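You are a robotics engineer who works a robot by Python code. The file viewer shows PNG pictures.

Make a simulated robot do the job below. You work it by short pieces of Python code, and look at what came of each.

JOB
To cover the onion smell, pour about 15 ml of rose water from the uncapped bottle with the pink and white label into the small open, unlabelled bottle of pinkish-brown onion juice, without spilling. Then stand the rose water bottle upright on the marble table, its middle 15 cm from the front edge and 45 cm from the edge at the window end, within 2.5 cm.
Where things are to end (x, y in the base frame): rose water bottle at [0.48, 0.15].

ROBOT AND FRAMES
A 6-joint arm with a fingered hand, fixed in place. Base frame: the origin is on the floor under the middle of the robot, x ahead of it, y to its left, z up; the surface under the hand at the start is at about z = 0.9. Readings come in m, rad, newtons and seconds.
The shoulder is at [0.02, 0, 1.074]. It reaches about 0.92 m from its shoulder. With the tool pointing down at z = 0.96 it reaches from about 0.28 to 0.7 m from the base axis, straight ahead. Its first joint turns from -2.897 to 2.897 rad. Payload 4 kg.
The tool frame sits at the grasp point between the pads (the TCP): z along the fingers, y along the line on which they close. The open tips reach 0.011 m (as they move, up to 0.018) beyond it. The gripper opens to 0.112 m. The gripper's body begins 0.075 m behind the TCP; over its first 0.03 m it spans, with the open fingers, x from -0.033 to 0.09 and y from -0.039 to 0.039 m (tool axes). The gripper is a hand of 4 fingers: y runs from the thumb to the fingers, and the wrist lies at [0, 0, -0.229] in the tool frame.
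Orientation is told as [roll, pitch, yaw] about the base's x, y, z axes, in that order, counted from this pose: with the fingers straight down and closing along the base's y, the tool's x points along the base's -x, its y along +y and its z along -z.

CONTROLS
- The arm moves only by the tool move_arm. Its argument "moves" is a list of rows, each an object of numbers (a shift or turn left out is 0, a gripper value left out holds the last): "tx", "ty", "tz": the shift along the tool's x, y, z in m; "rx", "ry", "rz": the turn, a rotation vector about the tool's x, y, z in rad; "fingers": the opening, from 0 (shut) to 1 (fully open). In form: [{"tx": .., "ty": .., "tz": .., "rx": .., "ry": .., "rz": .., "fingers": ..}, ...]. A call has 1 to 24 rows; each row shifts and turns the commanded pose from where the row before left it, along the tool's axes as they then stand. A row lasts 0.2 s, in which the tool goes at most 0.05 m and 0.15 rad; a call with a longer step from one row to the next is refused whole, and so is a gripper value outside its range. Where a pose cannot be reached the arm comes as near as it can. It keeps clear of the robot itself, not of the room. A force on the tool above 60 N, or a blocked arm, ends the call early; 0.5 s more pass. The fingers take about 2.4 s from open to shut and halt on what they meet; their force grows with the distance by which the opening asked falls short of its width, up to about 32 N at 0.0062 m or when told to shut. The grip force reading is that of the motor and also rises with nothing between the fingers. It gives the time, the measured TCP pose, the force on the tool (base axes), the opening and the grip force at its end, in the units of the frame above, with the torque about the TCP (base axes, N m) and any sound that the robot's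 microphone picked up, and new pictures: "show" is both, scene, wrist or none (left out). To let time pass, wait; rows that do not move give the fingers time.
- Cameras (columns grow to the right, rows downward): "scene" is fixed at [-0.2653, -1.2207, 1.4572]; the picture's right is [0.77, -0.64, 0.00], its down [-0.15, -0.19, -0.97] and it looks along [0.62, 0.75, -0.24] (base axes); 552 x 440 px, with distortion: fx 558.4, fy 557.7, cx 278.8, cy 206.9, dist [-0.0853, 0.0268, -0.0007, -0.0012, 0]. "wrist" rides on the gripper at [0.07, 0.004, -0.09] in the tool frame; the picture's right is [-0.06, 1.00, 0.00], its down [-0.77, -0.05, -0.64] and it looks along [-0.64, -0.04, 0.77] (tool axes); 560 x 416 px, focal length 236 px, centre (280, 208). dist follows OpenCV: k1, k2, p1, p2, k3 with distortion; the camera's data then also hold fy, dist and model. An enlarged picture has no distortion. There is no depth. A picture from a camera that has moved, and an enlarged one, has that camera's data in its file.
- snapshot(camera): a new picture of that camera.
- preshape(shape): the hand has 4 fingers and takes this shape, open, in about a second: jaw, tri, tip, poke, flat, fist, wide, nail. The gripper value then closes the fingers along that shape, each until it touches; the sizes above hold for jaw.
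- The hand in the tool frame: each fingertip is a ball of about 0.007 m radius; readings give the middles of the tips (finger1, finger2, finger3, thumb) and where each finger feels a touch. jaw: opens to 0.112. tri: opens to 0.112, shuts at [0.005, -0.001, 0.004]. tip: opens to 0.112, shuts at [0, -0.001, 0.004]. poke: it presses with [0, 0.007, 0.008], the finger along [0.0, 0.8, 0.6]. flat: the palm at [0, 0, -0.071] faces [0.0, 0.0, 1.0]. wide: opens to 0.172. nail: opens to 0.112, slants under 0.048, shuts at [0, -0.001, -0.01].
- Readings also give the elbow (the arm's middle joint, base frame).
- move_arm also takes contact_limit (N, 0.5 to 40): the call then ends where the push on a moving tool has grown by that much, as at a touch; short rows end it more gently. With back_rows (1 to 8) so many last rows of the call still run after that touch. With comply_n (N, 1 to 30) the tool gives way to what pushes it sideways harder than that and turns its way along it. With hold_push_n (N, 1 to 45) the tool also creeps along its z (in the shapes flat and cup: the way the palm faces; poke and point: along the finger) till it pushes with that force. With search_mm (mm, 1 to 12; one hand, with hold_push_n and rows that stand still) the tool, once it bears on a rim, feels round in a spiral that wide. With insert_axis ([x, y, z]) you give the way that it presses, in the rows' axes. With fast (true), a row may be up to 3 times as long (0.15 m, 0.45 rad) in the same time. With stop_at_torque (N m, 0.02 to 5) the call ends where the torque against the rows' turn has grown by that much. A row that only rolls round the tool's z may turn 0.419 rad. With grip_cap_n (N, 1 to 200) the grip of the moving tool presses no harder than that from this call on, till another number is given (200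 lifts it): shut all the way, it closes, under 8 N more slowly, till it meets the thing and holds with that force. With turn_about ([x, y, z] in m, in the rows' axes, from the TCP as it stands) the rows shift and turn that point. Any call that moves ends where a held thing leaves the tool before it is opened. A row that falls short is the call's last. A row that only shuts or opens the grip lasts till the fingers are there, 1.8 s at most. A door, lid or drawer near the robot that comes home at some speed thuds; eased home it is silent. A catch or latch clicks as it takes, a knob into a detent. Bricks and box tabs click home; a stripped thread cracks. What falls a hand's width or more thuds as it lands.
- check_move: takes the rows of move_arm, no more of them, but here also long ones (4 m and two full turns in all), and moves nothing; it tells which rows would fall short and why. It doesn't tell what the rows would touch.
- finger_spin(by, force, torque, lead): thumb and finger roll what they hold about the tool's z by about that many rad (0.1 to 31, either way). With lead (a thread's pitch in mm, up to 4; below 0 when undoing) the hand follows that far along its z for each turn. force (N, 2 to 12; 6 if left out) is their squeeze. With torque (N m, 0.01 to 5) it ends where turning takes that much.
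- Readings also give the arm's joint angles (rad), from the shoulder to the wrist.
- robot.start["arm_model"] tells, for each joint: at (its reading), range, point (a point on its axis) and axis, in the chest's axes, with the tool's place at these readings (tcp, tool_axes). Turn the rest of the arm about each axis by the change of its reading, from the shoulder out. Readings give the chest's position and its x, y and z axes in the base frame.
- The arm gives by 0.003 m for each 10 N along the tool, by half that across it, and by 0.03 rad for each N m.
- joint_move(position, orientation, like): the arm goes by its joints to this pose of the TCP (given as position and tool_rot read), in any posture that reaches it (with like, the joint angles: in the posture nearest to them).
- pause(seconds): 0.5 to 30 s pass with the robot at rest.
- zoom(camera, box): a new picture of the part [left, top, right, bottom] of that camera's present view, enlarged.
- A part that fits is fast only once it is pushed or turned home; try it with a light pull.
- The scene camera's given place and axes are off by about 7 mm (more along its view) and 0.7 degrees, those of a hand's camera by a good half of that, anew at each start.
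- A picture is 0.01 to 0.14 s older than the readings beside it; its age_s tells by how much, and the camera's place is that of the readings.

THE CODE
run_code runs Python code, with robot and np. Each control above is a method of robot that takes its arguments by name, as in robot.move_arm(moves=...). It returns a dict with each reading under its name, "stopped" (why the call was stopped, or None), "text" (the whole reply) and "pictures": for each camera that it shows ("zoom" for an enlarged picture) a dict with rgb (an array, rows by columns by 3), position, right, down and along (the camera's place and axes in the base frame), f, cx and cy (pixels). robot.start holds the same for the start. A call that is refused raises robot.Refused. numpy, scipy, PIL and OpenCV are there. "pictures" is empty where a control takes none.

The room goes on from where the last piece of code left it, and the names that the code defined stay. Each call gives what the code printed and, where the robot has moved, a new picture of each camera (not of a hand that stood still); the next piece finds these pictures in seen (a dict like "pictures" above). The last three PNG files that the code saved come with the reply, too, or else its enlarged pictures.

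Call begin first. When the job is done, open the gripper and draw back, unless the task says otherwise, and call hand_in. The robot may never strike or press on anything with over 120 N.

Request:
begin()

```text
The code runs in /workdir/runs/start0.
time: 0.0
position: [0.3935, 0.0705, 1.2143]
tool_rot: [0.0, 0.0, 0.0]
wrist_force: [-0.2, 0.4, -0.9]
ft_torque: [-0.01, 0.02, -0.01]
grip_width: 0.1118
grip_force: 0.1
shape: jaw
fingertips: [[0.0189, 0.0617, 0.0058], [0.0001, 0.0625, 0.0051], [-0.0184, 0.0617, 0.0044], [0.0003, -0.0638, 0.0032]]
joint angles: [-0.185, 0.103, 0.0, 1.637, -0.003, 1.401, -1.382]
elbow: [0.0958, 0.0138, 1.4542]
chest position: [0.0006, -0.0001, 1.0746]
chest axes: [[1.0, -0.0002, 0.0], [0.0002, 1.0, 0.0], [0.0, 0.0, 1.0]]
at 0 s; pictures: scene, wrist
```

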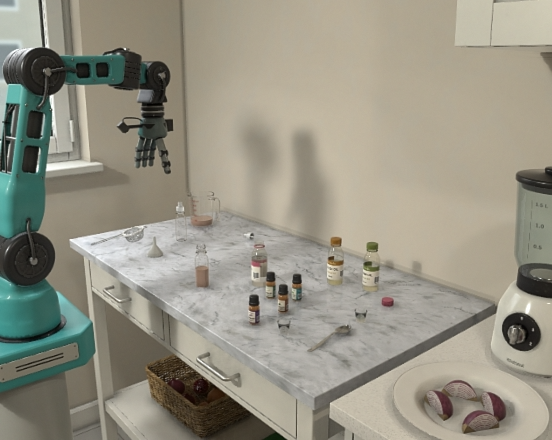

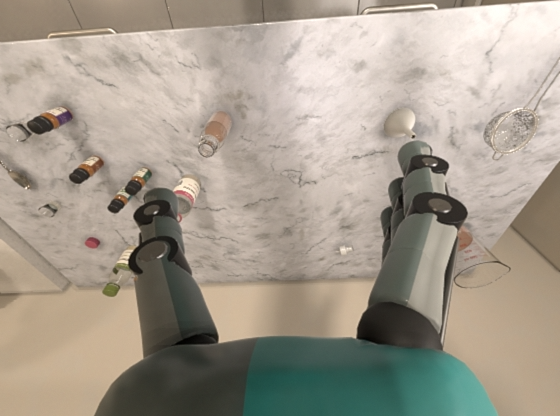

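```python
import json
for k,v in robot.start.items():
    if k not in('pictures','text'): print(k, v)
for c,p in robot.start['pictures'].items():
    print(c,{k:v for k,v in p.items() if k!='rgb'})
z1=robot.zoom(camera='scene',box=[170,220,310,330])
z2=robot.zoom(camera='scene',box=[80,170,280,290])
z3=robot.zoom(camera='wrist',box=[130,90,270,230])
print({k:v for k,v in z1['pictures']['zoom'].items() if k!='rgb'}, z1['pictures']['zoom']['rgb'].shape)
```

```text
stopped None
time 0.0
position [0.3935, 0.0705, 1.2143]
tool_rot [0.0, 0.0, 0.0]
wrist_force [-0.2, 0.4, -0.9]
ft_torque [-0.01, 0.02, -0.01]
grip_width 0.1118
grip_force 0.1
shape jaw
fingertips [[0.0189, 0.0617, 0.0058], [0.0001, 0.0625, 0.0051], [-0.0184, 0.0617, 0.0044], [0.0003, -0.0638, 0.0032]]
joint angles [-0.185, 0.103, 0.0, 1.637, -0.003, 1.401, -1.382]
elbow [0.0958, 0.0138, 1.4542]
chest position [0.0006, -0.0001, 1.0746]
chest axes [[1.0, -0.0002, 0.0], [0.0002, 1.0, 0.0], [0.0, 0.0, 1.0]]
arm_model {'at': [-0.18466, 0.10228, 0.0, 1.63799, -0.00332, 1.40132, -1.38248], 'range': [[-2.86234, 2.86234], [-1.46608, 2.05949], [0.0, 0.0], [0.03491, 2.56563], [-1.46608, 1.46608], [-2.00713, 2.00713], [-3.00197, 3.00197]], 'point': [[0.02, 0.0, -0.1647], [0.02, 0.0, 0.0], [0.0317, 0.0022, 0.1159], [0.0954, 0.0141, 0.3826], [0.3185, 0.0558, 0.3816], [0.3937, 0.0701, 0.3685], [0.3937, 0.0701, 0.2985]], 'axis': [[0.0, 0.0, -1.0], [-0.1836, 0.983, 0.0], [0.0, 0.0, 0.0], [-0.1836, 0.983, 0.0], [-0.1657, -0.0309, -0.9857], [-0.1869, 0.9824, 0.0006], [-0.0001, 0.0006, -1.0]], 'slides': [False, False, False, False, False, False, False], 'tcp': [0.3937, 0.0702, 0.1398], 'tool_axes': [[-1.0, 0.0003, 0.0001], [0.0003, 1.0, 0.0006], [-0.0001, 0.0006, -1.0]]}
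scene {'position': array([-0.2653, -1.2207,  1.4572]), 'right': array([ 0.7681, -0.6404,  0.    ]), 'down': array([-0.1546, -0.1854, -0.9704]), 'along': array([ 0.6214,  0.7453, -0.2414]), 'f': 558.4, 'cx': 278.8, 'cy': 206.9, 'fy': 557.7, 'dist': array([-0.0853,  0.0268, -0.0007, -0.0012,  0.    ]), 'model': 'radial', 'age_s': 0.104}
wrist {'position': array([0.3232, 0.0758, 1.305 ]), 'right': array([6.520e-02, 9.978e-01, 7.000e-04]), 'down': array([ 0.765 , -0.0504,  0.6421]), 'along': array([ 0.6407, -0.0414, -0.7666]), 'f': 236.5, 'cx': 280.0, 'cy': 208.0, 'age_s': 0.094}
{'position': array([-0.2653, -1.2207,  1.4572]), 'right': array([ 0.7681, -0.6404,  0.    ]), 'down': array([-0.1546, -0.1854, -0.9704]), 'along': array([ 0.6214,  0.7453, -0.2414]), 'f': 2187.9, 'cx': 429.0, 'cy': -47.6, 'age_s': 0.104} (443, 552, 3)
at 0 s; pictures: 002_zoom.png, 003_zoom.png, 004_zoom.png
```

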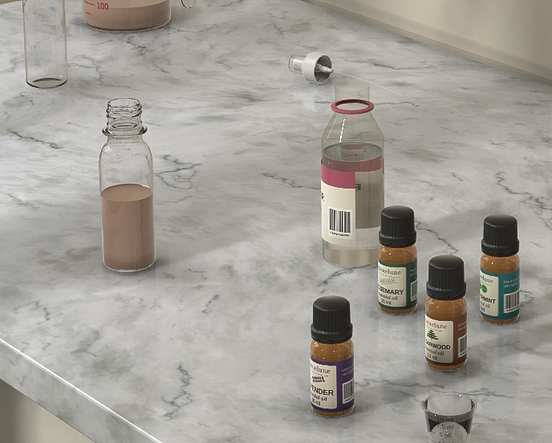

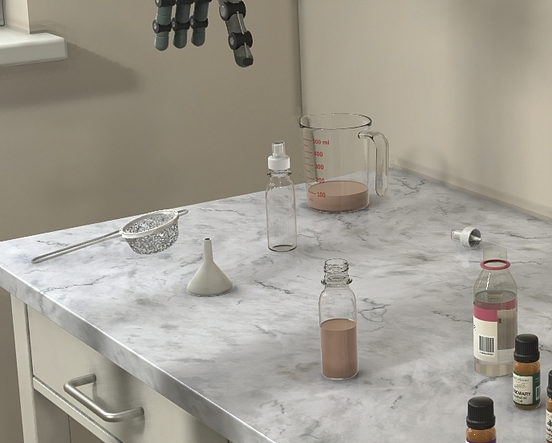

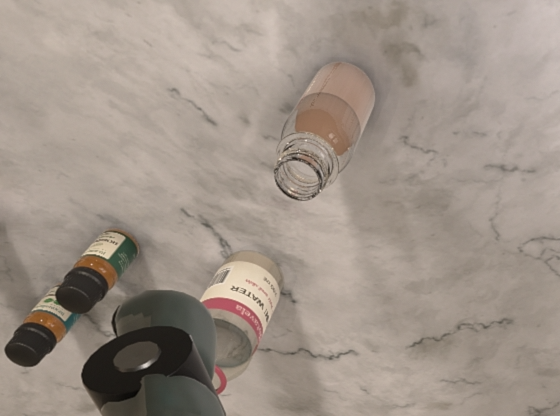

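```python
from PIL import Image
import cv2
def cam(p): return {k:v for k,v in p.items() if k!='rgb'}
def ray(p,u,v):
    if 'dist' in p and p.get('dist') is not None:
        K=np.array([[p['f'],0,p['cx']],[0,p.get('fy',p['f']),p['cy']],[0,0,1]])
        x,y=cv2.undistortPoints(np.array([[[u,v]]],float),K,np.array(p['dist']))[0,0]
    else:
        x=(u-p['cx'])/p['f']; y=(v-p['cy'])/p['f']
    d=np.array(p['along'])+x*np.array(p['right'])+y*np.array(p['down'])
    return np.array(p['position']),d/np.linalg.norm(d)
def onz(p,u,v,z):
    o,d=ray(p,u,v); return o+d*(z-o[2])/d[2]
def proj(p,X):
    X=np.array(X,float)-np.array(p['position'])
    x=X@p['right'];y=X@p['down'];z=X@p['along']
    x=x/z;y=y/z
    if p.get('dist') is not None:
        k1,k2,p1,p2,k3=p['dist']; r2=x*x+y*y
        g=1+k1*r2+k2*r2*r2+k3*r2**3
        x,y=x*g+2*p1*x*y+p2*(r2+2*x*x), y*g+p1*(r2+2*y*y)+2*p2*x*y
    return np.stack([p['cx']+p['f']*x,p['cy']+p.get('fy',p['f'])*y],-1)
def tri(rays):
    A=np.zeros((3,3));b=np.zeros(3)
    for o,d in rays:
        M=np.eye(3)-np.outer(d,d);A+=M;b+=M@o
    X=np.linalg.solve(A,b)
    return X,[np.linalg.norm((np.eye(3)-np.outer(d,d))@(X-o)) for o,d in rays]
def zoom(c,box): return robot.zoom(camera=c,box=box)['pictures']['zoom']
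def save(p,name,s=2):
    im=Image.fromarray(p['rgb'] if isinstance(p,dict) else p)
    im.resize((int(im.width*s),int(im.height*s)),Image.LANCZOS).save(name)
S_on=zoom('scene',[165,235,238,293]); save(S_on,'a.png')
S_ro=zoom('scene',[222,232,295,290]); save(S_ro,'b.png')
W_on=zoom('wrist',[170,95,263,165]); save(W_on,'c.png')
print(cam(S_on),cam(S_ro),cam(W_on))
```

```text
{'position': array([-0.2653, -1.2207,  1.4572]), 'right': array([ 0.7681, -0.6404,  0.    ]), 'down': array([-0.1546, -0.1854, -0.9704]), 'along': array([ 0.6214,  0.7453, -0.2414]), 'f': 4190.3, 'cx': 857.9, 'cy': -209.3, 'age_s': 0.104} {'position': array([-0.2653, -1.2207,  1.4572]), 'right': array([ 0.7681, -0.6404,  0.    ]), 'down': array([-0.1546, -0.1854, -0.9704]), 'along': array([ 0.6214,  0.7453, -0.2414]), 'f': 4210.4, 'cx': 429.3, 'cy': -188.2, 'age_s': 0.104} {'position': array([0.3232, 0.0758, 1.305 ]), 'right': array([6.520e-02, 9.978e-01, 7.000e-04]), 'down': array([ 0.765 , -0.0504,  0.6421]), 'along': array([ 0.6407, -0.0414, -0.7666]), 'f': 1405.8, 'cx': 657.4, 'cy': 671.5, 'age_s': 0.094}
at 0 s; pictures: a.png, b.png, c.png
```

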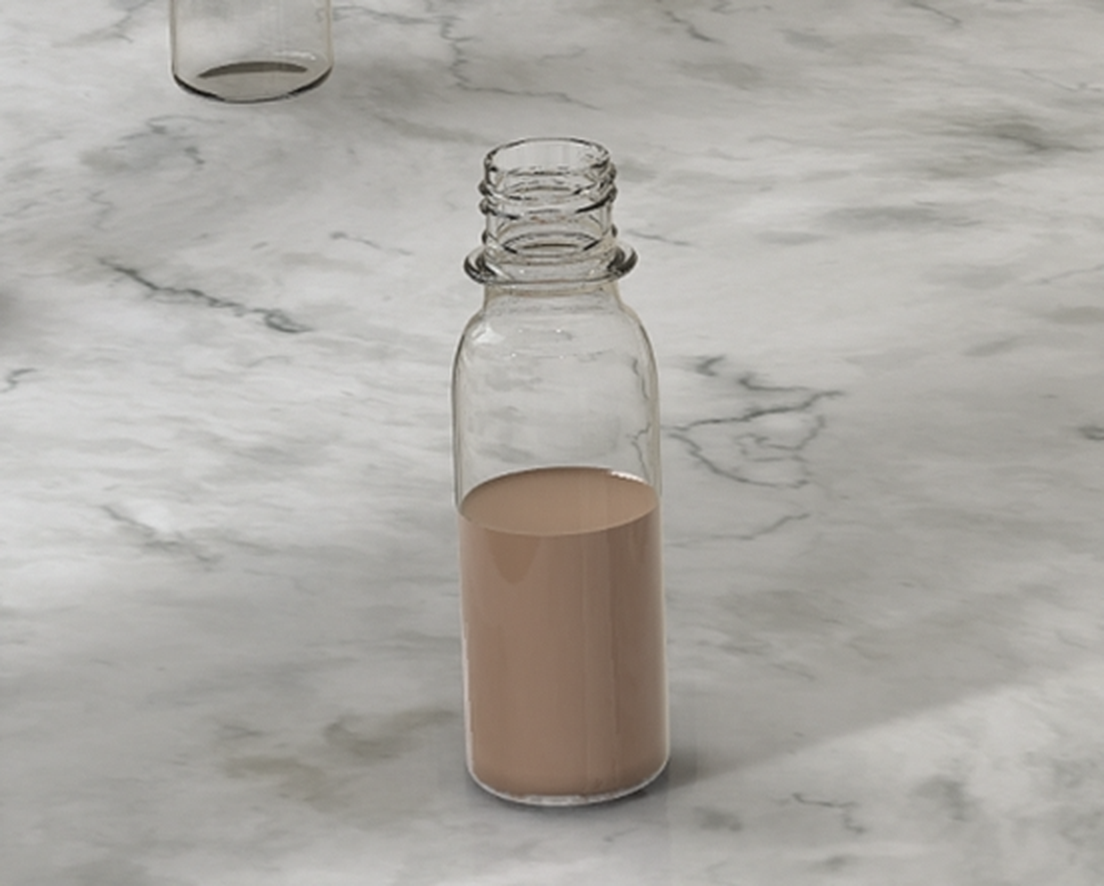

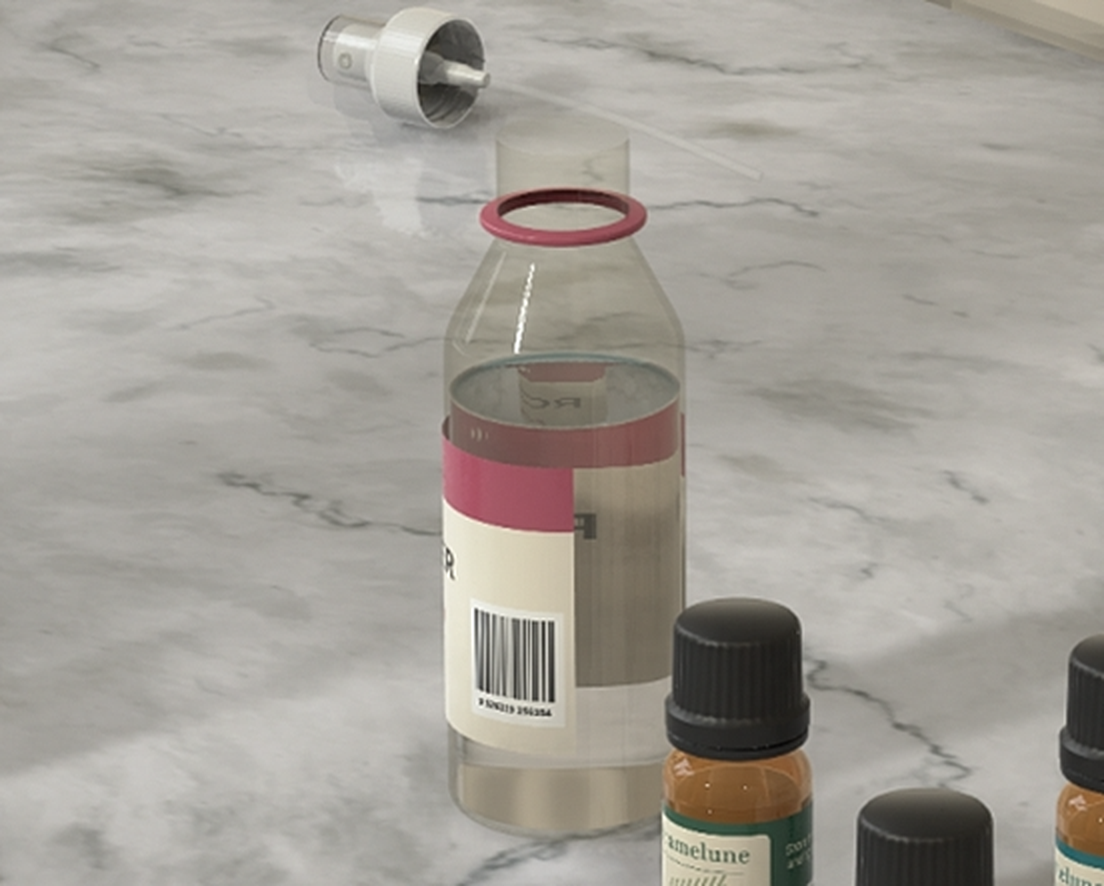

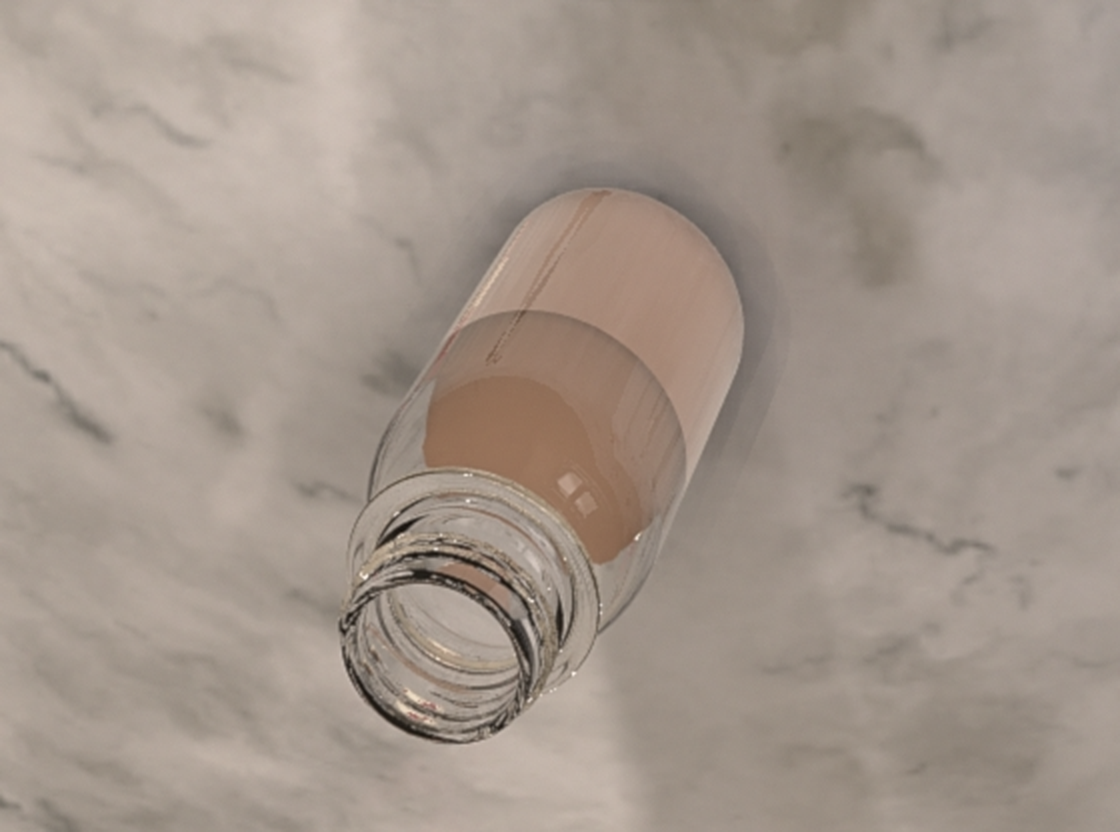

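```python
print('onion mouth',tri([ray(S_on,547/2,159/2),ray(W_on,436/2,657/2)]))
print('onion base on .9', onz(S_on,569/2,768/2,.9), onz(W_on,625/2,305/2,.9))
print('onion base',tri([ray(S_on,569/2,768/2),ray(W_on,625/2,305/2)]))
print('onion liquid',tri([ray(S_on,559/2,500/2),ray(W_on,550/2,448/2)]))
print('rose base',onz(S_ro,566/2,797/2,.9))
W0=robot.start['pictures']['wrist'];S0=robot.start['pictures']['scene']
for n,s,w in [('lav',(254,321),(66,114)),('cedar',(283,309),(97,162)),('rosem',(270,296),(146,174)),('pepp',(297,299),(133,192)),('cap',(387,302),(93,242)),('funnel',(155,255),(400,121)),('spray',(247,235),(346,250))]:
    print(n,onz(S0,*s,.9).round(3),onz(W0,*w,.9).round(3),tri([ray(S0,*s),ray(W0,*w)]))
for n,s in [('corner',(70,239)),('corner2',(313,399)),('far',(497,305)),('bottle2',(181,239)),('jug',(202,222)),('oil1',(335,282)),('oil2',(370,289))]:
    print(n,onz(S0,*s,.9).round(3))
```

```text
onion mouth (array([ 0.46182764, -0.03296316,  1.01139257]), [np.float64(0.0007179111057214013), np.float64(0.0007179111057216428)])
onion base on .9 [ 0.46195256 -0.03409615  0.9       ] [ 0.4612941  -0.03216261  0.9       ]
onion base (array([ 0.46217909, -0.03265454,  0.8991864 ]), [np.float64(0.000615260345100131), np.float64(0.0006152603451000511)])
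onion liquid (array([ 0.46234574, -0.03297044,  0.94932347]), [np.float64(0.00017997063115355582), np.float64(0.00017997063115352075)])
rose base [ 0.58268581 -0.12334957  0.9       ]
lav [ 0.437 -0.291  0.9  ] [ 0.433 -0.29   0.9  ] (array([ 0.43462485, -0.29144088,  0.90004195]), [np.float64(0.0015452360239749695), np.float64(0.0015452360239749416)])
cedar [ 0.53  -0.283  0.9  ] [ 0.524 -0.289  0.9  ] (array([ 0.52392719, -0.28804015,  0.9024889 ]), [np.float64(0.0014611812683974074), np.float64(0.0014611812683971795)])
rosem [ 0.555 -0.202  0.9  ] [ 0.556 -0.207  0.9  ] (array([ 0.55382454, -0.20473966,  0.90205413]), [np.float64(0.0008371711516392611), np.float64(0.0008371711516394285)])
pepp [ 0.595 -0.26   0.9  ] [ 0.597 -0.253  0.9  ] (array([ 0.5989865 , -0.25517402,  0.89746639]), [np.float64(2.0135034418542885e-05), np.float64(2.0135034418413404e-05)])
cap [ 0.752 -0.417  0.9  ] [ 0.743 -0.427  0.9  ] (array([ 0.74124561, -0.42414778,  0.9038346 ]), [np.float64(0.0017419888901445215), np.float64(0.0017419888901446762)])
funnel [0.483 0.272 0.9  ] [0.482 0.271 0.9  ] (array([0.4819726 , 0.2708475 , 0.90029424]), [np.float64(0.0003795570384687907), np.float64(0.0003795570384688333)])
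spray [0.828 0.262 0.9  ] [0.817 0.217 0.9  ] (array([0.79116427, 0.21043962, 0.91983594]), [np.float64(0.0008187735861248304), np.float64(0.0008187735861251499)])
corner [0.337 0.605 0.9  ]
corner2 [ 0.326 -0.604  0.9  ]
far [ 0.942 -0.607  0.9  ]
bottle2 [0.63  0.366 0.9  ]
jug [0.799 0.504 0.9  ]
oil1 [ 0.749 -0.24   0.9  ]
oil2 [ 0.784 -0.334  0.9  ]
at 0 s; pictures: none, as the robot has not moved
```

```python
from scipy.spatial.transform import Rotation as Rot
from scipy.optimize import least_squares
R0=np.diag([-1.,1,-1])
def Rof(rpy): return Rot.from_euler('xyz',rpy).as_matrix()@R0
def rpyof(R): return Rot.from_matrix(R@R0.T).as_euler('xyz')
AM=robot.start['arm_model']; CH=np.array([0,0,1.0745])
def fk(q):
    R=np.eye(3);t=np.zeros(3);pts=[]
    for i in range(7):
        a=np.array(AM['axis'][i]);p=np.array(AM['point'][i])
        pts.append(R@p+t+CH)
        if np.linalg.norm(a)<.5: continue
        Ri=Rot.from_rotvec(a/np.linalg.norm(a)*(q[i]-AM['at'][i])).as_matrix()
        t=R@(p-Ri@p)+t;R=R@Ri
    return R@np.array(AM['tcp'])+t+CH, R@np.array(AM['tool_axes']).T, pts
idx=[0,1,3,4,5,6]
def ik(p,R,q0):
    lo=np.array([AM['range'][i][0] for i in idx]);hi=np.array([AM['range'][i][1] for i in idx])
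    def f(x):
        q=np.zeros(7);q[idx]=x;P,Q,_=fk(q)
        return np.r_[P-p,0.3*Rot.from_matrix(Q@R.T).as_rotvec()]
    s=least_squares(f,np.clip(np.array(q0)[idx],lo+1e-3,hi-1e-3),bounds=(lo,hi));q=np.zeros(7);q[idx]=s.x
    return q,np.linalg.norm(s.fun)
def Rg(phi,yaw=0):
    phi=np.radians(phi)
    z=np.array([np.cos(phi),0,-np.sin(phi)]);x=np.array([np.sin(phi),0,np.cos(phi)]);y=np.cross(z,x)
    return Rot.from_euler('z',yaw,degrees=True).as_matrix()@np.c_[x,y,z]
q0=[0,.5,0,2,0,0,1.57]
for name,p,phi,yaw in [('grasp',[.582,-.123,.95],20,0),('pre',[.51,-.123,.975],20,0),('pre2',[.53,-.123,1.1],20,0),('lift',[.582,-.123,1.1],20,0),('place',[.48,.15,.95],20,17),('place back',[.42,.13,.975],20,17),('place up',[.48,.15,1.1],20,17),('pour',[.39,-.028,1.01],95,-4),('pour2',[.39,-.028,1.01],102,-4),('t50',[.41,-.028,1.1],70,-4),('t0',[.46,-.028,1.12],20,-4)]:
    q,e=ik(np.array(p),Rg(phi,yaw),q0);print(name,q.round(2),round(e,4),[x.round(3).tolist() for x in fk(q)[2][3:6]])
Z=zoom('scene',[105,60,195,180]);save(Z,'a.png')
```

```text
grasp [ 0.51  0.86  0.    2.25 -0.9  -0.95  0.59] 0.0 [[0.299, -0.155, 1.3], [0.337, -0.175, 1.077], [0.367, -0.123, 1.028]]
pre [ 0.68  0.88  0.    2.55 -1.36 -0.93 -0.01] 0.0 [[0.272, -0.202, 1.294], [0.251, -0.185, 1.069], [0.295, -0.123, 1.053]]
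pre2 [ 0.54  0.35  0.    2.38 -0.66 -0.65  0.93] 0.0 [[0.165, -0.088, 1.426], [0.27, -0.151, 1.235], [0.315, -0.123, 1.178]]
lift [ 0.44  0.42  0.    2.21 -0.52 -0.61  1.09] 0.0 [[0.193, -0.082, 1.414], [0.321, -0.143, 1.237], [0.367, -0.123, 1.178]]
place [-0.27  0.76  0.    2.57 -0.18 -1.4   1.38] 0.0078 [[0.305, 0.079, 1.329], [0.3, 0.078, 1.102], [0.282, 0.087, 1.027]]
place back [-0.32  0.63  0.    2.57  0.04 -1.21  1.62] 0.0716 [[0.264, 0.082, 1.368], [0.289, 0.09, 1.142], [0.286, 0.086, 1.065]]
place up [-0.35  0.23  0.    2.54  0.08 -0.84  1.65] 0.0 [[0.136, 0.043, 1.445], [0.246, 0.083, 1.25], [0.274, 0.087, 1.178]]
pour [0.08 0.32 0.   2.07 0.   0.84 1.57] 0.0 [[0.177, -0.012, 1.432], [0.357, -0.025, 1.294], [0.41, -0.029, 1.238]]
pour2 [0.07 0.38 0.   1.98 0.   0.99 1.56] 0.0 [[0.199, -0.013, 1.421], [0.383, -0.027, 1.289], [0.437, -0.031, 1.234]]
t50 [ 0.07  0.02  0.    2.17 -0.    0.59  1.57] 0.0 [[0.067, -0.003, 1.462], [0.269, -0.018, 1.361], [0.332, -0.022, 1.315]]
t0 [ 0.05  0.07  0.    2.57  0.02 -0.68  1.59] 0.0194 [[0.084, -0.003, 1.459], [0.225, -0.01, 1.282], [0.263, -0.014, 1.214]]
at 0 s; pictures: a.png
```

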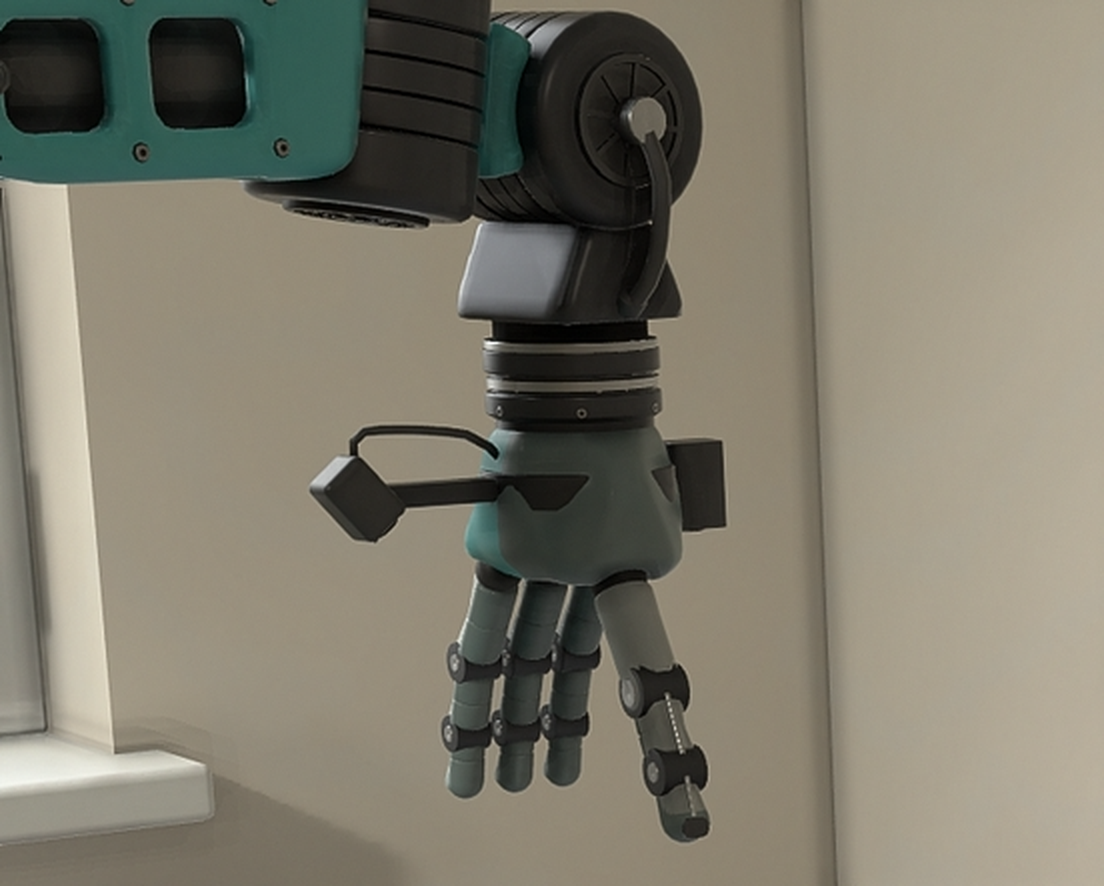

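```python
for phi in (20,25,30,35):
  for yaw in (-10,0,17,35,45):
    out=[]
    for p in ([.48,.15,.95],[.48,.15,1.0],[.48,.15,1.08]):
        q,e=ik(np.array(p),Rg(phi,yaw),q0); out.append((q[idx].round(2).tolist(),round(float(e),3)))
    print(phi,yaw,out)
for phi in (25,30):
  for yaw in (0,-6,-12):
    out=[]
    for p in ([.582,-.123,.95],[.535,-.123,.975],[.535,-.123,1.08]):
        q,e=ik(np.array(p),Rg(phi,yaw),q0); out.append((q[idx].round(2).tolist(),round(float(e),3)))
    print(phi,yaw,out)
```

```text
20 -10 [([-0.85, 0.84, 2.42, 1.17, -0.54, 3.0], 0.025), ([-0.87, 0.73, 2.48, 1.19, -0.51, 3.0], 0.007), ([-0.87, 0.47, 2.45, 1.07, -0.4, 2.72], 0.0)]
20 0 [([-0.77, 0.84, 2.51, 1.2, -0.81, 3.0], 0.026), ([-0.8, 0.74, 2.57, 1.22, -0.77, 3.0], 0.008), ([-0.77, 0.42, 2.53, 0.95, -0.64, 2.59], 0.0)]
20 17 [([-0.27, 0.76, 2.57, -0.18, -1.4, 1.38], 0.008), ([-0.36, 0.57, 2.57, 0.15, -1.2, 1.74], 0.011), ([-0.36, 0.29, 2.56, 0.1, -0.93, 1.67], 0.0)]
20 35 [([0.18, 0.98, 2.57, -1.47, -0.83, -0.21], 0.011), ([0.16, 0.75, 2.57, -1.23, -0.8, 0.13], 0.009), ([0.13, 0.41, 2.53, -0.93, -0.66, 0.58], 0.0)]
20 45 [([0.26, 0.96, 2.51, -1.36, -0.59, -0.16], 0.0), ([0.25, 0.76, 2.51, -1.24, -0.55, 0.06], 0.0), ([0.23, 0.46, 2.46, -1.06, -0.42, 0.43], 0.0)]
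25 -10 [([-0.84, 0.82, 2.45, 1.12, -0.55, 3.0], 0.006), ([-0.84, 0.66, 2.47, 1.06, -0.49, 2.87], 0.0), ([-0.83, 0.4, 2.4, 0.94, -0.32, 2.56], 0.0)]
25 0 [([-0.77, 0.83, 2.54, 1.16, -0.81, 3.0], 0.006), ([-0.76, 0.64, 2.55, 1.02, -0.74, 2.78], 0.0), ([-0.72, 0.33, 2.48, 0.77, -0.53, 2.38], 0.0)]
25 17 [([-0.4, 0.7, 2.57, 0.28, -1.24, 1.88], 0.003), ([-0.36, 0.51, 2.57, 0.12, -1.06, 1.7], 0.003), ([-0.35, 0.24, 2.52, 0.06, -0.75, 1.63], 0.0)]
25 35 [([0.15, 0.87, 2.57, -1.24, -0.85, 0.05], 0.002), ([0.12, 0.64, 2.56, -1.0, -0.77, 0.38], 0.0), ([0.07, 0.33, 2.48, -0.74, -0.55, 0.79], 0.0)]
25 45 [([0.22, 0.85, 2.48, -1.17, -0.59, 0.06], 0.0), ([0.21, 0.66, 2.48, -1.06, -0.52, 0.27], 0.0), ([0.19, 0.39, 2.41, -0.92, -0.35, 0.59], 0.0)]
30 -10 [([-0.81, 0.75, 2.44, 0.99, -0.53, 2.87], 0.0), ([-0.8, 0.58, 2.43, 0.91, -0.43, 2.69], 0.0), ([-0.78, 0.34, 2.36, 0.82, -0.24, 2.43], 0.0)]
30 0 [([-0.73, 0.74, 2.52, 0.94, -0.77, 2.75], 0.0), ([-0.7, 0.54, 2.5, 0.78, -0.65, 2.51], 0.0), ([-0.67, 0.28, 2.42, 0.63, -0.41, 2.23], 0.0)]
30 17 [([-0.36, 0.63, 2.55, 0.11, -1.08, 1.7], 0.0), ([-0.35, 0.46, 2.54, 0.07, -0.9, 1.65], 0.0), ([-0.34, 0.21, 2.47, 0.05, -0.58, 1.62], 0.0)]
30 35 [([0.09, 0.74, 2.52, -0.93, -0.8, 0.41], 0.0), ([0.06, 0.54, 2.51, -0.76, -0.68, 0.66], 0.0), ([0.03, 0.27, 2.43, -0.6, -0.43, 0.94], 0.0)]
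30 45 [([0.17, 0.75, 2.45, -0.99, -0.56, 0.28], 0.0), ([0.16, 0.58, 2.44, -0.9, -0.46, 0.46], 0.0), ([0.14, 0.33, 2.36, -0.8, -0.26, 0.73], 0.0)]
35 -10 [([-0.76, 0.67, 2.41, 0.83, -0.47, 2.69], 0.0), ([-0.75, 0.52, 2.39, 0.77, -0.35, 2.54], 0.0), ([-0.74, 0.3, 2.31, 0.71, -0.14, 2.33], 0.0)]
35 0 [([-0.67, 0.64, 2.47, 0.71, -0.68, 2.49], 0.0), ([-0.65, 0.47, 2.45, 0.61, -0.54, 2.33], 0.0), ([-0.63, 0.24, 2.37, 0.53, -0.28, 2.13], 0.0)]
35 17 [([-0.34, 0.58, 2.51, 0.06, -0.9, 1.65], 0.0), ([-0.34, 0.41, 2.49, 0.05, -0.72, 1.63], 0.0), ([-0.34, 0.19, 2.41, 0.04, -0.41, 1.61], 0.0)]
35 35 [([0.02, 0.64, 2.48, -0.69, -0.7, 0.68], 0.0), ([0.0, 0.47, 2.46, -0.59, -0.56, 0.85], 0.0), ([-0.02, 0.23, 2.37, -0.5, -0.3, 1.04], 0.0)]
35 45 [([0.12, 0.67, 2.42, -0.82, -0.49, 0.47], 0.0), ([0.11, 0.51, 2.4, -0.76, -0.37, 0.62], 0.0), ([0.1, 0.29, 2.31, -0.7, -0.15, 0.83], 0.0)]
25 0 [([0.46, 0.78, 2.24, -0.66, -0.85, 0.84], 0.0), ([0.55, 0.7, 2.4, -0.81, -0.86, 0.65], 0.0), ([0.5, 0.36, 2.34, -0.55, -0.57, 1.02], 0.0)]
25 -6 [([0.36, 0.75, 2.26, -0.4, -0.95, 1.13], 0.0), ([0.45, 0.66, 2.42, -0.57, -0.97, 0.93], 0.0), ([0.39, 0.33, 2.36, -0.33, -0.65, 1.24], 0.0)]
25 -12 [([0.22, 0.73, 2.26, -0.02, -0.99, 1.55], 0.0), ([0.28, 0.62, 2.42, -0.13, -1.04, 1.43], 0.0), ([0.27, 0.32, 2.37, -0.07, -0.68, 1.5], 0.0)]
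30 0 [([0.42, 0.72, 2.21, -0.5, -0.73, 1.0], 0.0), ([0.5, 0.62, 2.37, -0.6, -0.74, 0.87], 0.0), ([0.47, 0.33, 2.29, -0.45, -0.43, 1.12], 0.0)]
30 -6 [([0.33, 0.7, 2.23, -0.28, -0.8, 1.25], 0.0), ([0.4, 0.59, 2.39, -0.38, -0.83, 1.14], 0.0), ([0.37, 0.3, 2.31, -0.26, -0.49, 1.31], 0.0)]
30 -12 [([0.22, 0.69, 2.23, -0.02, -0.83, 1.55], 0.0), ([0.27, 0.58, 2.39, -0.08, -0.87, 1.48], 0.0), ([0.26, 0.29, 2.32, -0.05, -0.52, 1.52], 0.0)]
at 0 s; pictures: none, as the robot has not moved
```

```python
np.set_printoptions(suppress=True,precision=4,linewidth=160)
last=robot.start
def pose(r=None):
    r=r or last
    return np.array(r['position']),Rof(r['tool_rot'])
def rows_to(p0,Ra,p1,Rb,step=0.03,ang=0.1,ease=True,nmin=1):
    rv=Rot.from_matrix(Ra.T@Rb).as_rotvec()
    n=max(nmin,int(np.ceil(max(np.linalg.norm(p1-p0)/step,np.linalg.norm(rv)/ang)*(1.57 if ease else 1))))
    s=np.linspace(0,1,n+1)
    if ease: s=(1-np.cos(np.pi*s))/2
    rows=[];P=p0;Q=Ra
    for t in s[1:]:
        Pn=p0+(p1-p0)*t;Qn=Ra@Rot.from_rotvec(rv*t).as_matrix()
        d=Q.T@(Pn-P);w=Rot.from_matrix(Q.T@Qn).as_rotvec()
        rows.append(dict(zip(['tx','ty','tz','rx','ry','rz'],map(float,np.r_[d,w]))));P,Q=Pn,Qn
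    return rows
def rep(r):
    p,R=pose(r)
    print('t',r['time'],'pos',p,'pitch %.2f'%np.degrees(np.arctan2(R[2,0]*0+-R[2,2],R[2,0])),'y-axis',R[:,1],'F',r['wrist_force'],'w',r['grip_width'],'gf',r['grip_force'],'stop',r['stopped'],'q',r['joint angles'])
def mv(rows,show=None,quiet=False,**kw):
    global last
    for i in range(0,len(rows),24):
        a=dict(kw)
        if show and i+24>=len(rows): a['show']=show
        last=robot.move_arm(moves=rows[i:i+24],**a)
        if last['stopped']: print('STOPPED',last['text']);break
    if not quiet: rep(last)
    return last
def goto(p,R,step=0.04,ang=0.14,show=None,nmin=1,**kw):
    p0,Ra=pose()
    return mv(rows_to(p0,Ra,np.array(p,float),R,step,ang,nmin=nmin),show=show,**kw)
def snap(c): return robot.snapshot(camera=c)['pictures'][c]
views=[(W0,)+pose(robot.start)]
for yaw,p in [(-60,[.42,.03,1.2]),(-120,[.46,0,1.2]),(-180,[.52,-.03,1.2])]:
    r=goto(p,Rof([0,0,np.radians(yaw)]))
    last=robot.pause(seconds=0.5)
    views.append((snap('wrist'),)+pose())
print(r['text'])
```

```text
t 2.7 pos [0.4207 0.0302 1.1997] pitch 89.89 y-axis [0.8664 0.4993 0.    ] F [0.2, 0.2, -0.8] w 0.1118 gf 0.1 stop None q [-0.07, 0.161, 0.0, 1.609, -0.017, 1.374, -0.435]
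t 5.9 pos [ 0.4598 -0.0019  1.2017] pitch 90.06 y-axis [ 0.8657 -0.5005  0.001 ] F [0.0, -0.2, -0.5] w 0.1118 gf 0.0 stop None q [0.002, 0.258, 0.0, 1.471, 0.003, 1.41, 0.518]
t 9.1 pos [ 0.5201 -0.029   1.1984] pitch 90.17 y-axis [-0.0004 -1.     -0.    ] F [0.6, -0.4, 0.1] w 0.1118 gf 0.0 stop None q [0.059, 0.435, 0.0, 1.204, -0.01, 1.504, 1.52]
time: 9.1
position: [0.5201, -0.029, 1.1984]
tool_rot: [0.0, -0.003, -3.142]
wrist_force: [0.6, -0.4, 0.1]
ft_torque: [0.0, 0.02, -0.02]
grip_width: 0.1118
grip_force: 0.0
shape: jaw
fingertips: [[0.0189, 0.0617, 0.0058], [0.0001, 0.0625, 0.0051], [-0.0184, 0.0617, 0.0044], [0.0003, -0.0638, 0.0032]]
joint angles: [0.059, 0.435, 0.0, 1.204, -0.01, 1.504, 1.52]
elbow: [0.2157, -0.014, 1.4106]
joints allow a turn about the tool's z of: [1.571, -4.538]
chest position: [0.0006, -0.0001, 1.0746]
chest axes: [[1.0, 0.0, 0.0], [0.0, 1.0, 0.0], [0.0, 0.0, 1.0]]
at 10 s; pictures: scene, wrist
```

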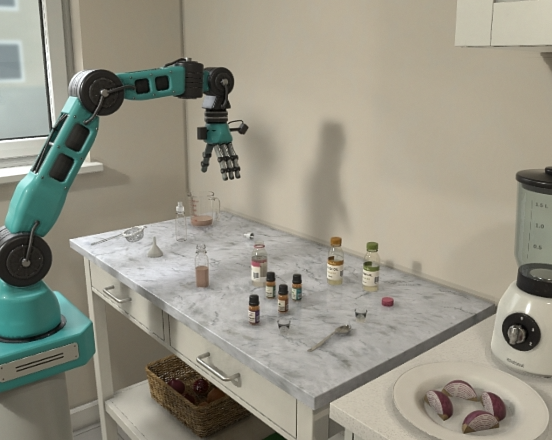

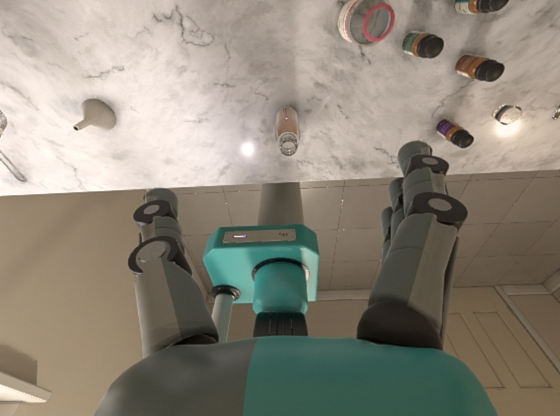

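```python
Zs=[]
def look(pts,half=45):
    global last
    last=robot.pause(seconds=0.5)
    w=snap('wrist');views.append((w,)+pose())
    out=[]
    for P in pts:
        u,v=proj(w,P)
        u=np.clip(u,half*1.35,560-half*1.35);v=np.clip(v,half,416-half)
        out.append(zoom('wrist',[int(u-half*1.35),int(v-half),int(u+half*1.35),int(v+half)]))
    Zs.append(out);return out
ON=np.array([.462,-.033,.9]);RO=np.array([.582,-.123,.9])
up=np.array([0,0,1.])
goto([.50,-.07,1.12],Rg(65,-8));a=look([ON+.07*up,RO+.07*up],60)
goto([.53,-.123,1.12],Rg(45,-8));b=look([ON+.07*up,RO+.07*up],60)
goto([.53,-.123,1.08],Rg(30,-3));c=look([RO+.07*up],70)
save(np.hstack([a[0]['rgb'],a[1]['rgb']]),'a.png',1.5);save(np.hstack([b[0]['rgb'],b[1]['rgb']]),'b.png',1.5);save(c[0],'c.png')
```

```text
t 11.3 pos [ 0.4991 -0.0713  1.1204] pitch 64.73 y-axis [-0.142  -0.9899  0.0018] F [-0.6, 0.3, -0.1] w 0.1118 gf 0.2 stop None q [0.147, 0.185, 0.0, 1.92, 0.0, 0.597, 1.566]
t 12.9 pos [ 0.5311 -0.1232  1.1198] pitch 45.02 y-axis [-0.139  -0.9903 -0.0021] F [-1.0, -0.4, -0.4] w 0.1118 gf 0.1 stop None q [0.302, 0.194, 0.0, 2.08, -0.115, 0.089, 1.468]
t 14.6 pos [ 0.5299 -0.1223  1.0796] pitch 30.36 y-axis [-0.0526 -0.9986  0.    ] F [-0.1, 0.2, -0.1] w 0.1118 gf 0.0 stop None q [0.422, 0.304, 0.0, 2.32, -0.356, -0.468, 1.211]
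at 15 s; pictures: scene, wrist, a.png, b.png, c.png
```

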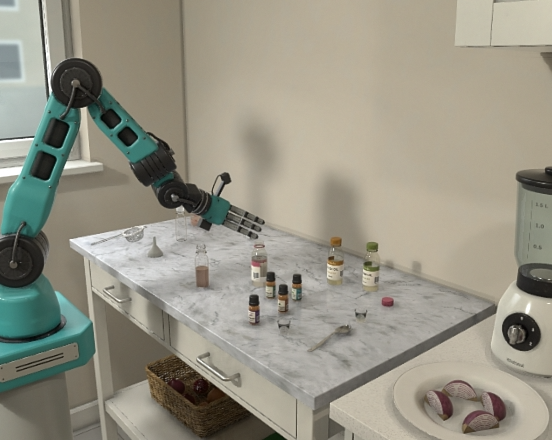

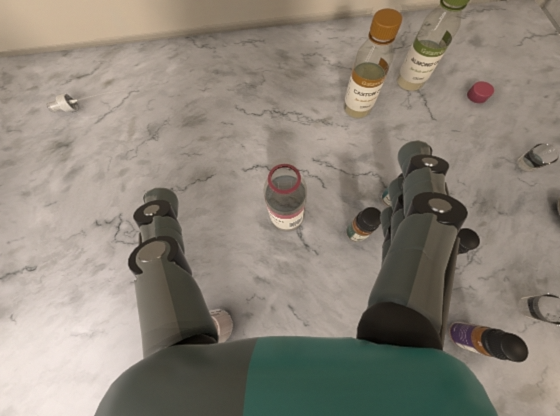

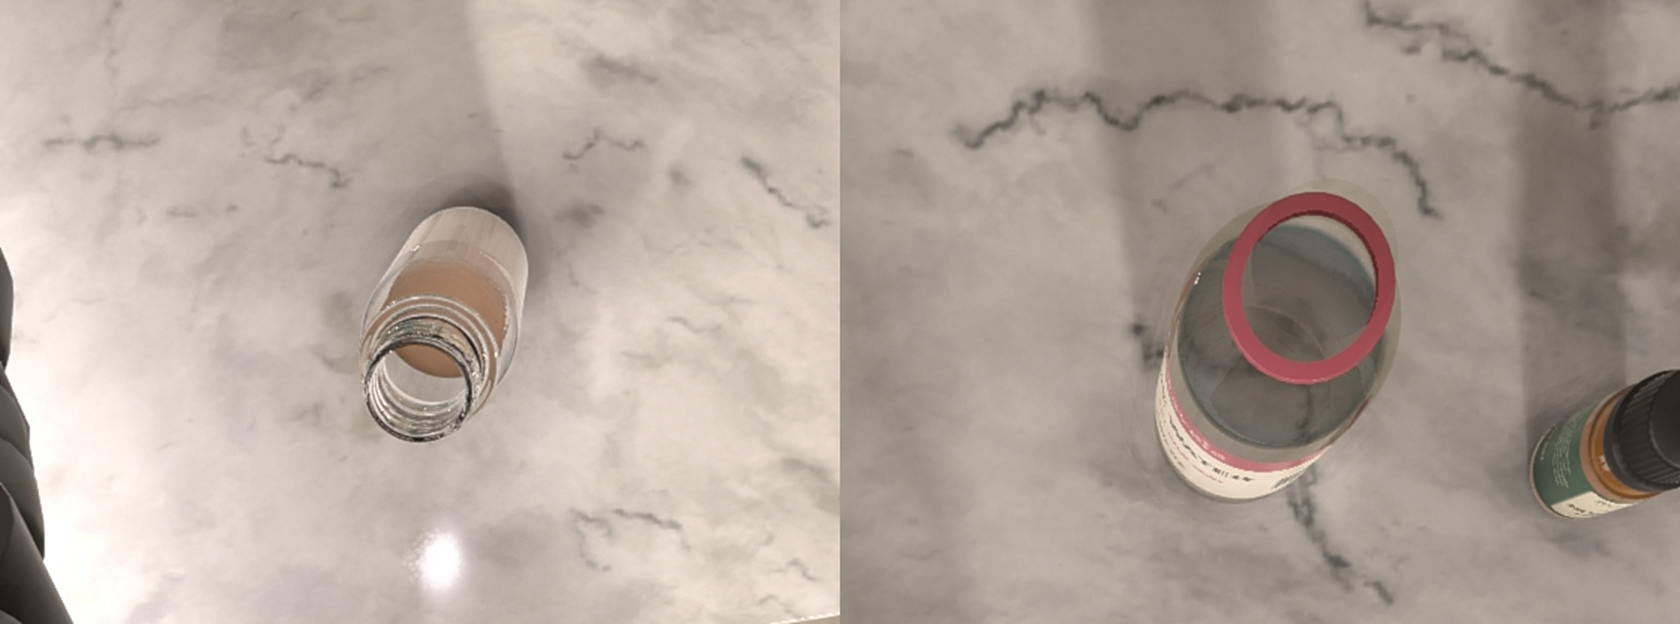

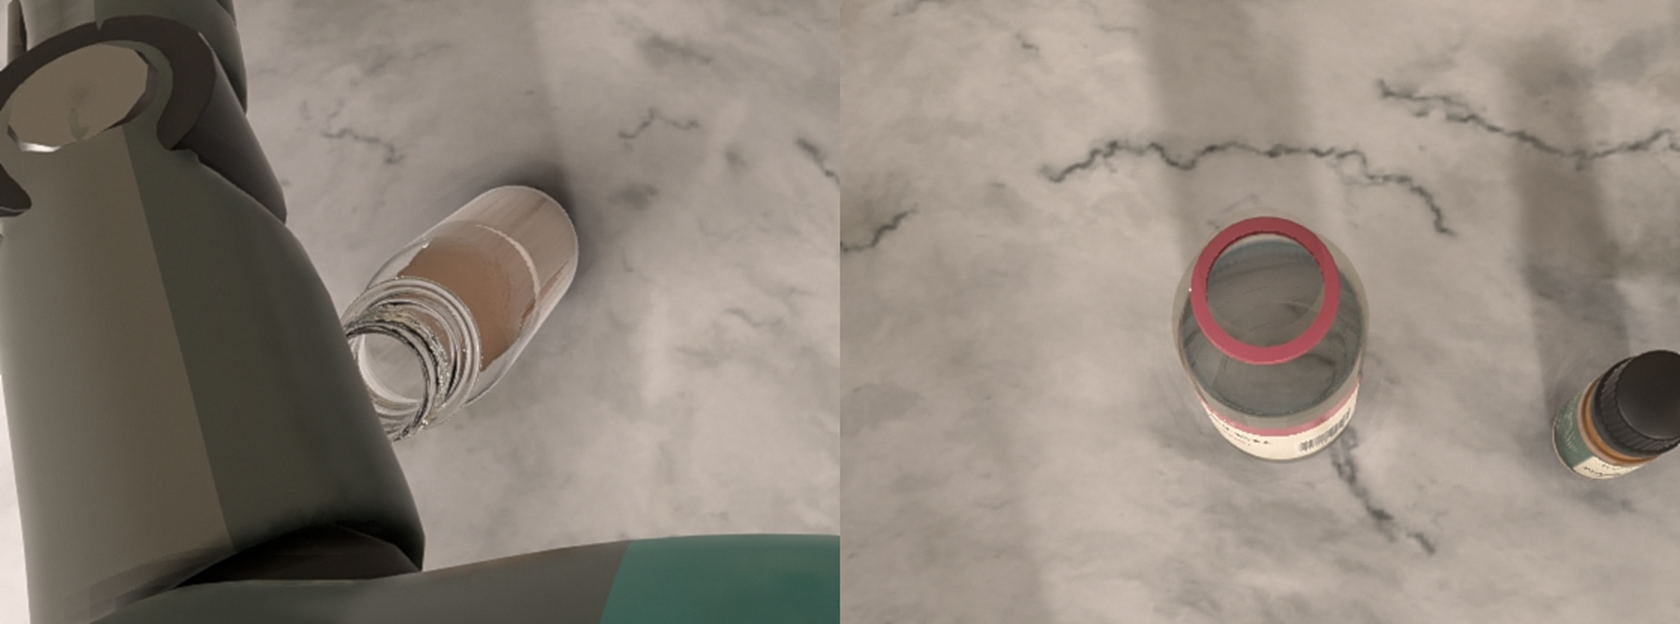

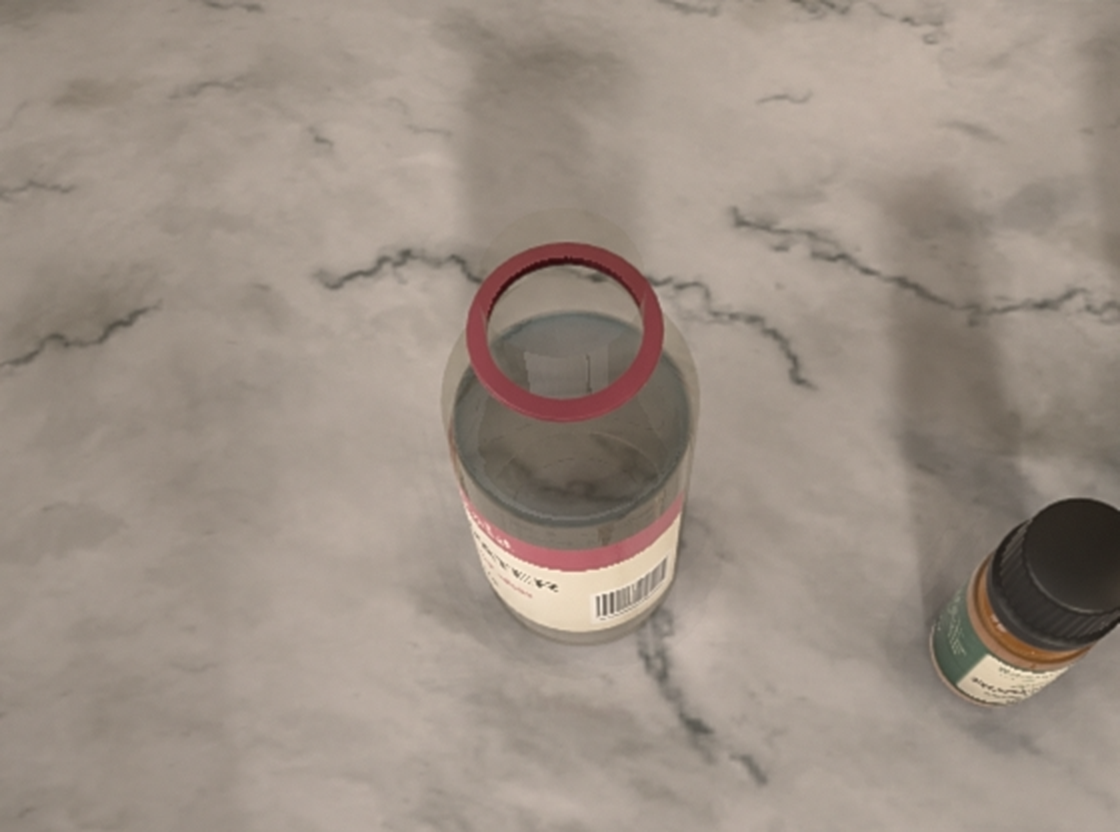

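```python
res=0.001
xs=np.arange(.33,.94,res);ys=np.arange(-.45,.45,res)
GX,GY=np.meshgrid(xs,ys,indexing='ij')
def ortho(p,z=.9,mask=None):
    P=np.stack([GX,GY,np.full_like(GX,z)],-1)
    uv=proj(p,P).astype(np.float32)
    dep=(P-p['position'])@p['along']
    g=cv2.cvtColor(p['rgb'],cv2.COLOR_RGB2GRAY).astype(np.float32)
    im=cv2.remap(g,uv[...,0]-.5,uv[...,1]-.5,cv2.INTER_CUBIC)
    m=np.ones(g.shape,np.uint8) if mask is None else mask
    ok=cv2.remap(m,uv[...,0],uv[...,1],cv2.INTER_NEAREST)>0
    ok&=(dep>0.02)
    # objects
    return im,ok
hm=np.ones((416,560),np.uint8)
cv2.fillPoly(hm,[np.array([(128,200),(145,183),(183,185),(195,280),(222,332),(352,330),(355,300),(380,250),(380,200),(397,138),(435,138),(470,205),(462,260),(452,345),(500,416),(90,416),(138,350),(125,260)])],0)
objs=[(.462,-.033,.022,.115),(.582,-.123,.025,.125),(.435,-.291,.016,.075),(.524,-.288,.016,.075),(.554,-.205,.016,.075),(.599,-.255,.016,.075),(.482,.271,.035,.06),(.63,.366,.025,.14),(.749,-.24,.027,.14),(.784,-.334,.027,.14),(.745,-.42,.02,.02),(.81,.24,.04,.03)]
def objmask(p,base):
    m=base.copy();t=np.linspace(0,2*np.pi,24)
    for x,y,r,h in objs:
        P=np.array([[x+r*np.cos(a),y+r*np.sin(a),z] for a in t for z in(.9,.9+h)])
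        if ((P-p['position'])@p['along']).min()<0.02: continue
        uv=np.clip(proj(p,P),-5000,5000).astype(np.int32)
        cv2.fillConvexPoly(m,cv2.convexHull(uv),0)
    return m
def hp(im): return cv2.GaussianBlur(im,(0,0),1.0)-cv2.GaussianBlur(im,(0,0),6)
O=[]
for w,p,R in views:
    im,ok=ortho(w,.9,objmask(w,hm))
    dist=np.linalg.norm(np.stack([GX,GY,np.full_like(GX,.9)],-1)-w['position'],axis=-1)
    ok&=dist<0.55
    O.append((hp(im),ok))
H=18;S=10
def match(A,okA,B,okB,i,j):
    if not okA[i-H:i+H+1,j-H:j+H+1].all() or not okB[i-H-4:i+H+5,j-H-4:j+H+5].all(): return None
    T=A[i-H:i+H+1,j-H:j+H+1]
    if T.std()<2: return None
    c=cv2.matchTemplate(B[i-H-S:i+H+S+1,j-H-S:j+H+S+1],T,cv2.TM_CCOEFF_NORMED)
    a,b=np.unravel_index(c.argmax(),c.shape)
    if c[a,b]<.75 or a in(0,2*S) or b in(0,2*S): return None
    da=(c[a-1,b]-c[a+1,b])/(2*(c[a-1,b]-2*c[a,b]+c[a+1,b]));db=(c[a,b-1]-c[a,b+1])/(2*(c[a,b-1]-2*c[a,b]+c[a,b+1]))
    return a-S+da,b-S+db
M=[]
for a in range(len(views)):
  for b in range(a+1,len(views)):
    n=0;ds=[]
    for i in range(H+S+1,len(xs)-H-S-1,22):
      for j in range(H+S+1,len(ys)-H-S-1,22):
        m=match(*O[a],*O[b],i,j)
        if m: 
            M.append((a,b,proj(views[a][0],[xs[i],ys[j],.9]),proj(views[b][0],[xs[i]+m[0]*res,ys[j]+m[1]*res,.9])));ds.append(m)
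    print(a,b,len(ds),np.median(ds,0) if ds else '')
for w,p,R in views: print(R.T@(w['position']-p), R.T@w['along'],R.T@w['right'])
```

```text
0 1 141 [-1.1512 -4.8395]
0 2 91 [-2.1344 -6.1519]
0 3 139 [-7.8465 -2.9995]
0 4 136 [-5.3621 -3.881 ]
0 5 100 [-2.7877 -5.3551]
0 6 60 [-1.1093 -3.3172]
1 2 91 [-1.1618 -0.9952]
1 3 83 [-6.7249  1.9706]
1 4 117 [-4.1185  0.8274]
1 5 70 [-3.0252 -0.6314]
1 6 56 [-0.4659  1.0413]
2 3 63 [-5.7979  3.1907]
2 4 58 [-2.3951  2.7405]
2 5 56 [-0.7372  3.2201]
2 6 29 [1.2819 3.9884]
3 4 91 [ 2.8846 -0.8861]
3 5 69 [ 5.1751 -1.0339]
3 6 45 [7.1188 0.0005]
4 5 127 [ 1.961  -0.8729]
4 6 80 [4.3405 0.9439]
5 6 228 [2.7696 1.1954]
[ 0.0703  0.0053 -0.0907] [-0.6407 -0.0414  0.7666] [-0.0652  0.9978 -0.0007]
[ 0.0718  0.0048 -0.0918] [-0.6405 -0.0409  0.7668] [-0.0632  0.998   0.0004]
[ 0.0729  0.0045 -0.0908] [-0.6389 -0.0373  0.7684] [-0.061   0.9982 -0.0023]
[ 0.0697  0.0035 -0.0907] [-0.6417 -0.0413  0.7658] [-0.064   0.998   0.0001]
[ 0.0708  0.0043 -0.0913] [-0.6416 -0.0421  0.7659] [-0.0627  0.9981  0.0023]
[ 0.0707  0.0025 -0.0895] [-0.6426 -0.0392  0.7652] [-0.0639  0.998  -0.0024]
[ 0.0714  0.0025 -0.0894] [-0.64   -0.0405  0.7673] [-0.0648  0.9978 -0.0014]
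at 15 s; pictures: none, as the robot has not moved
```

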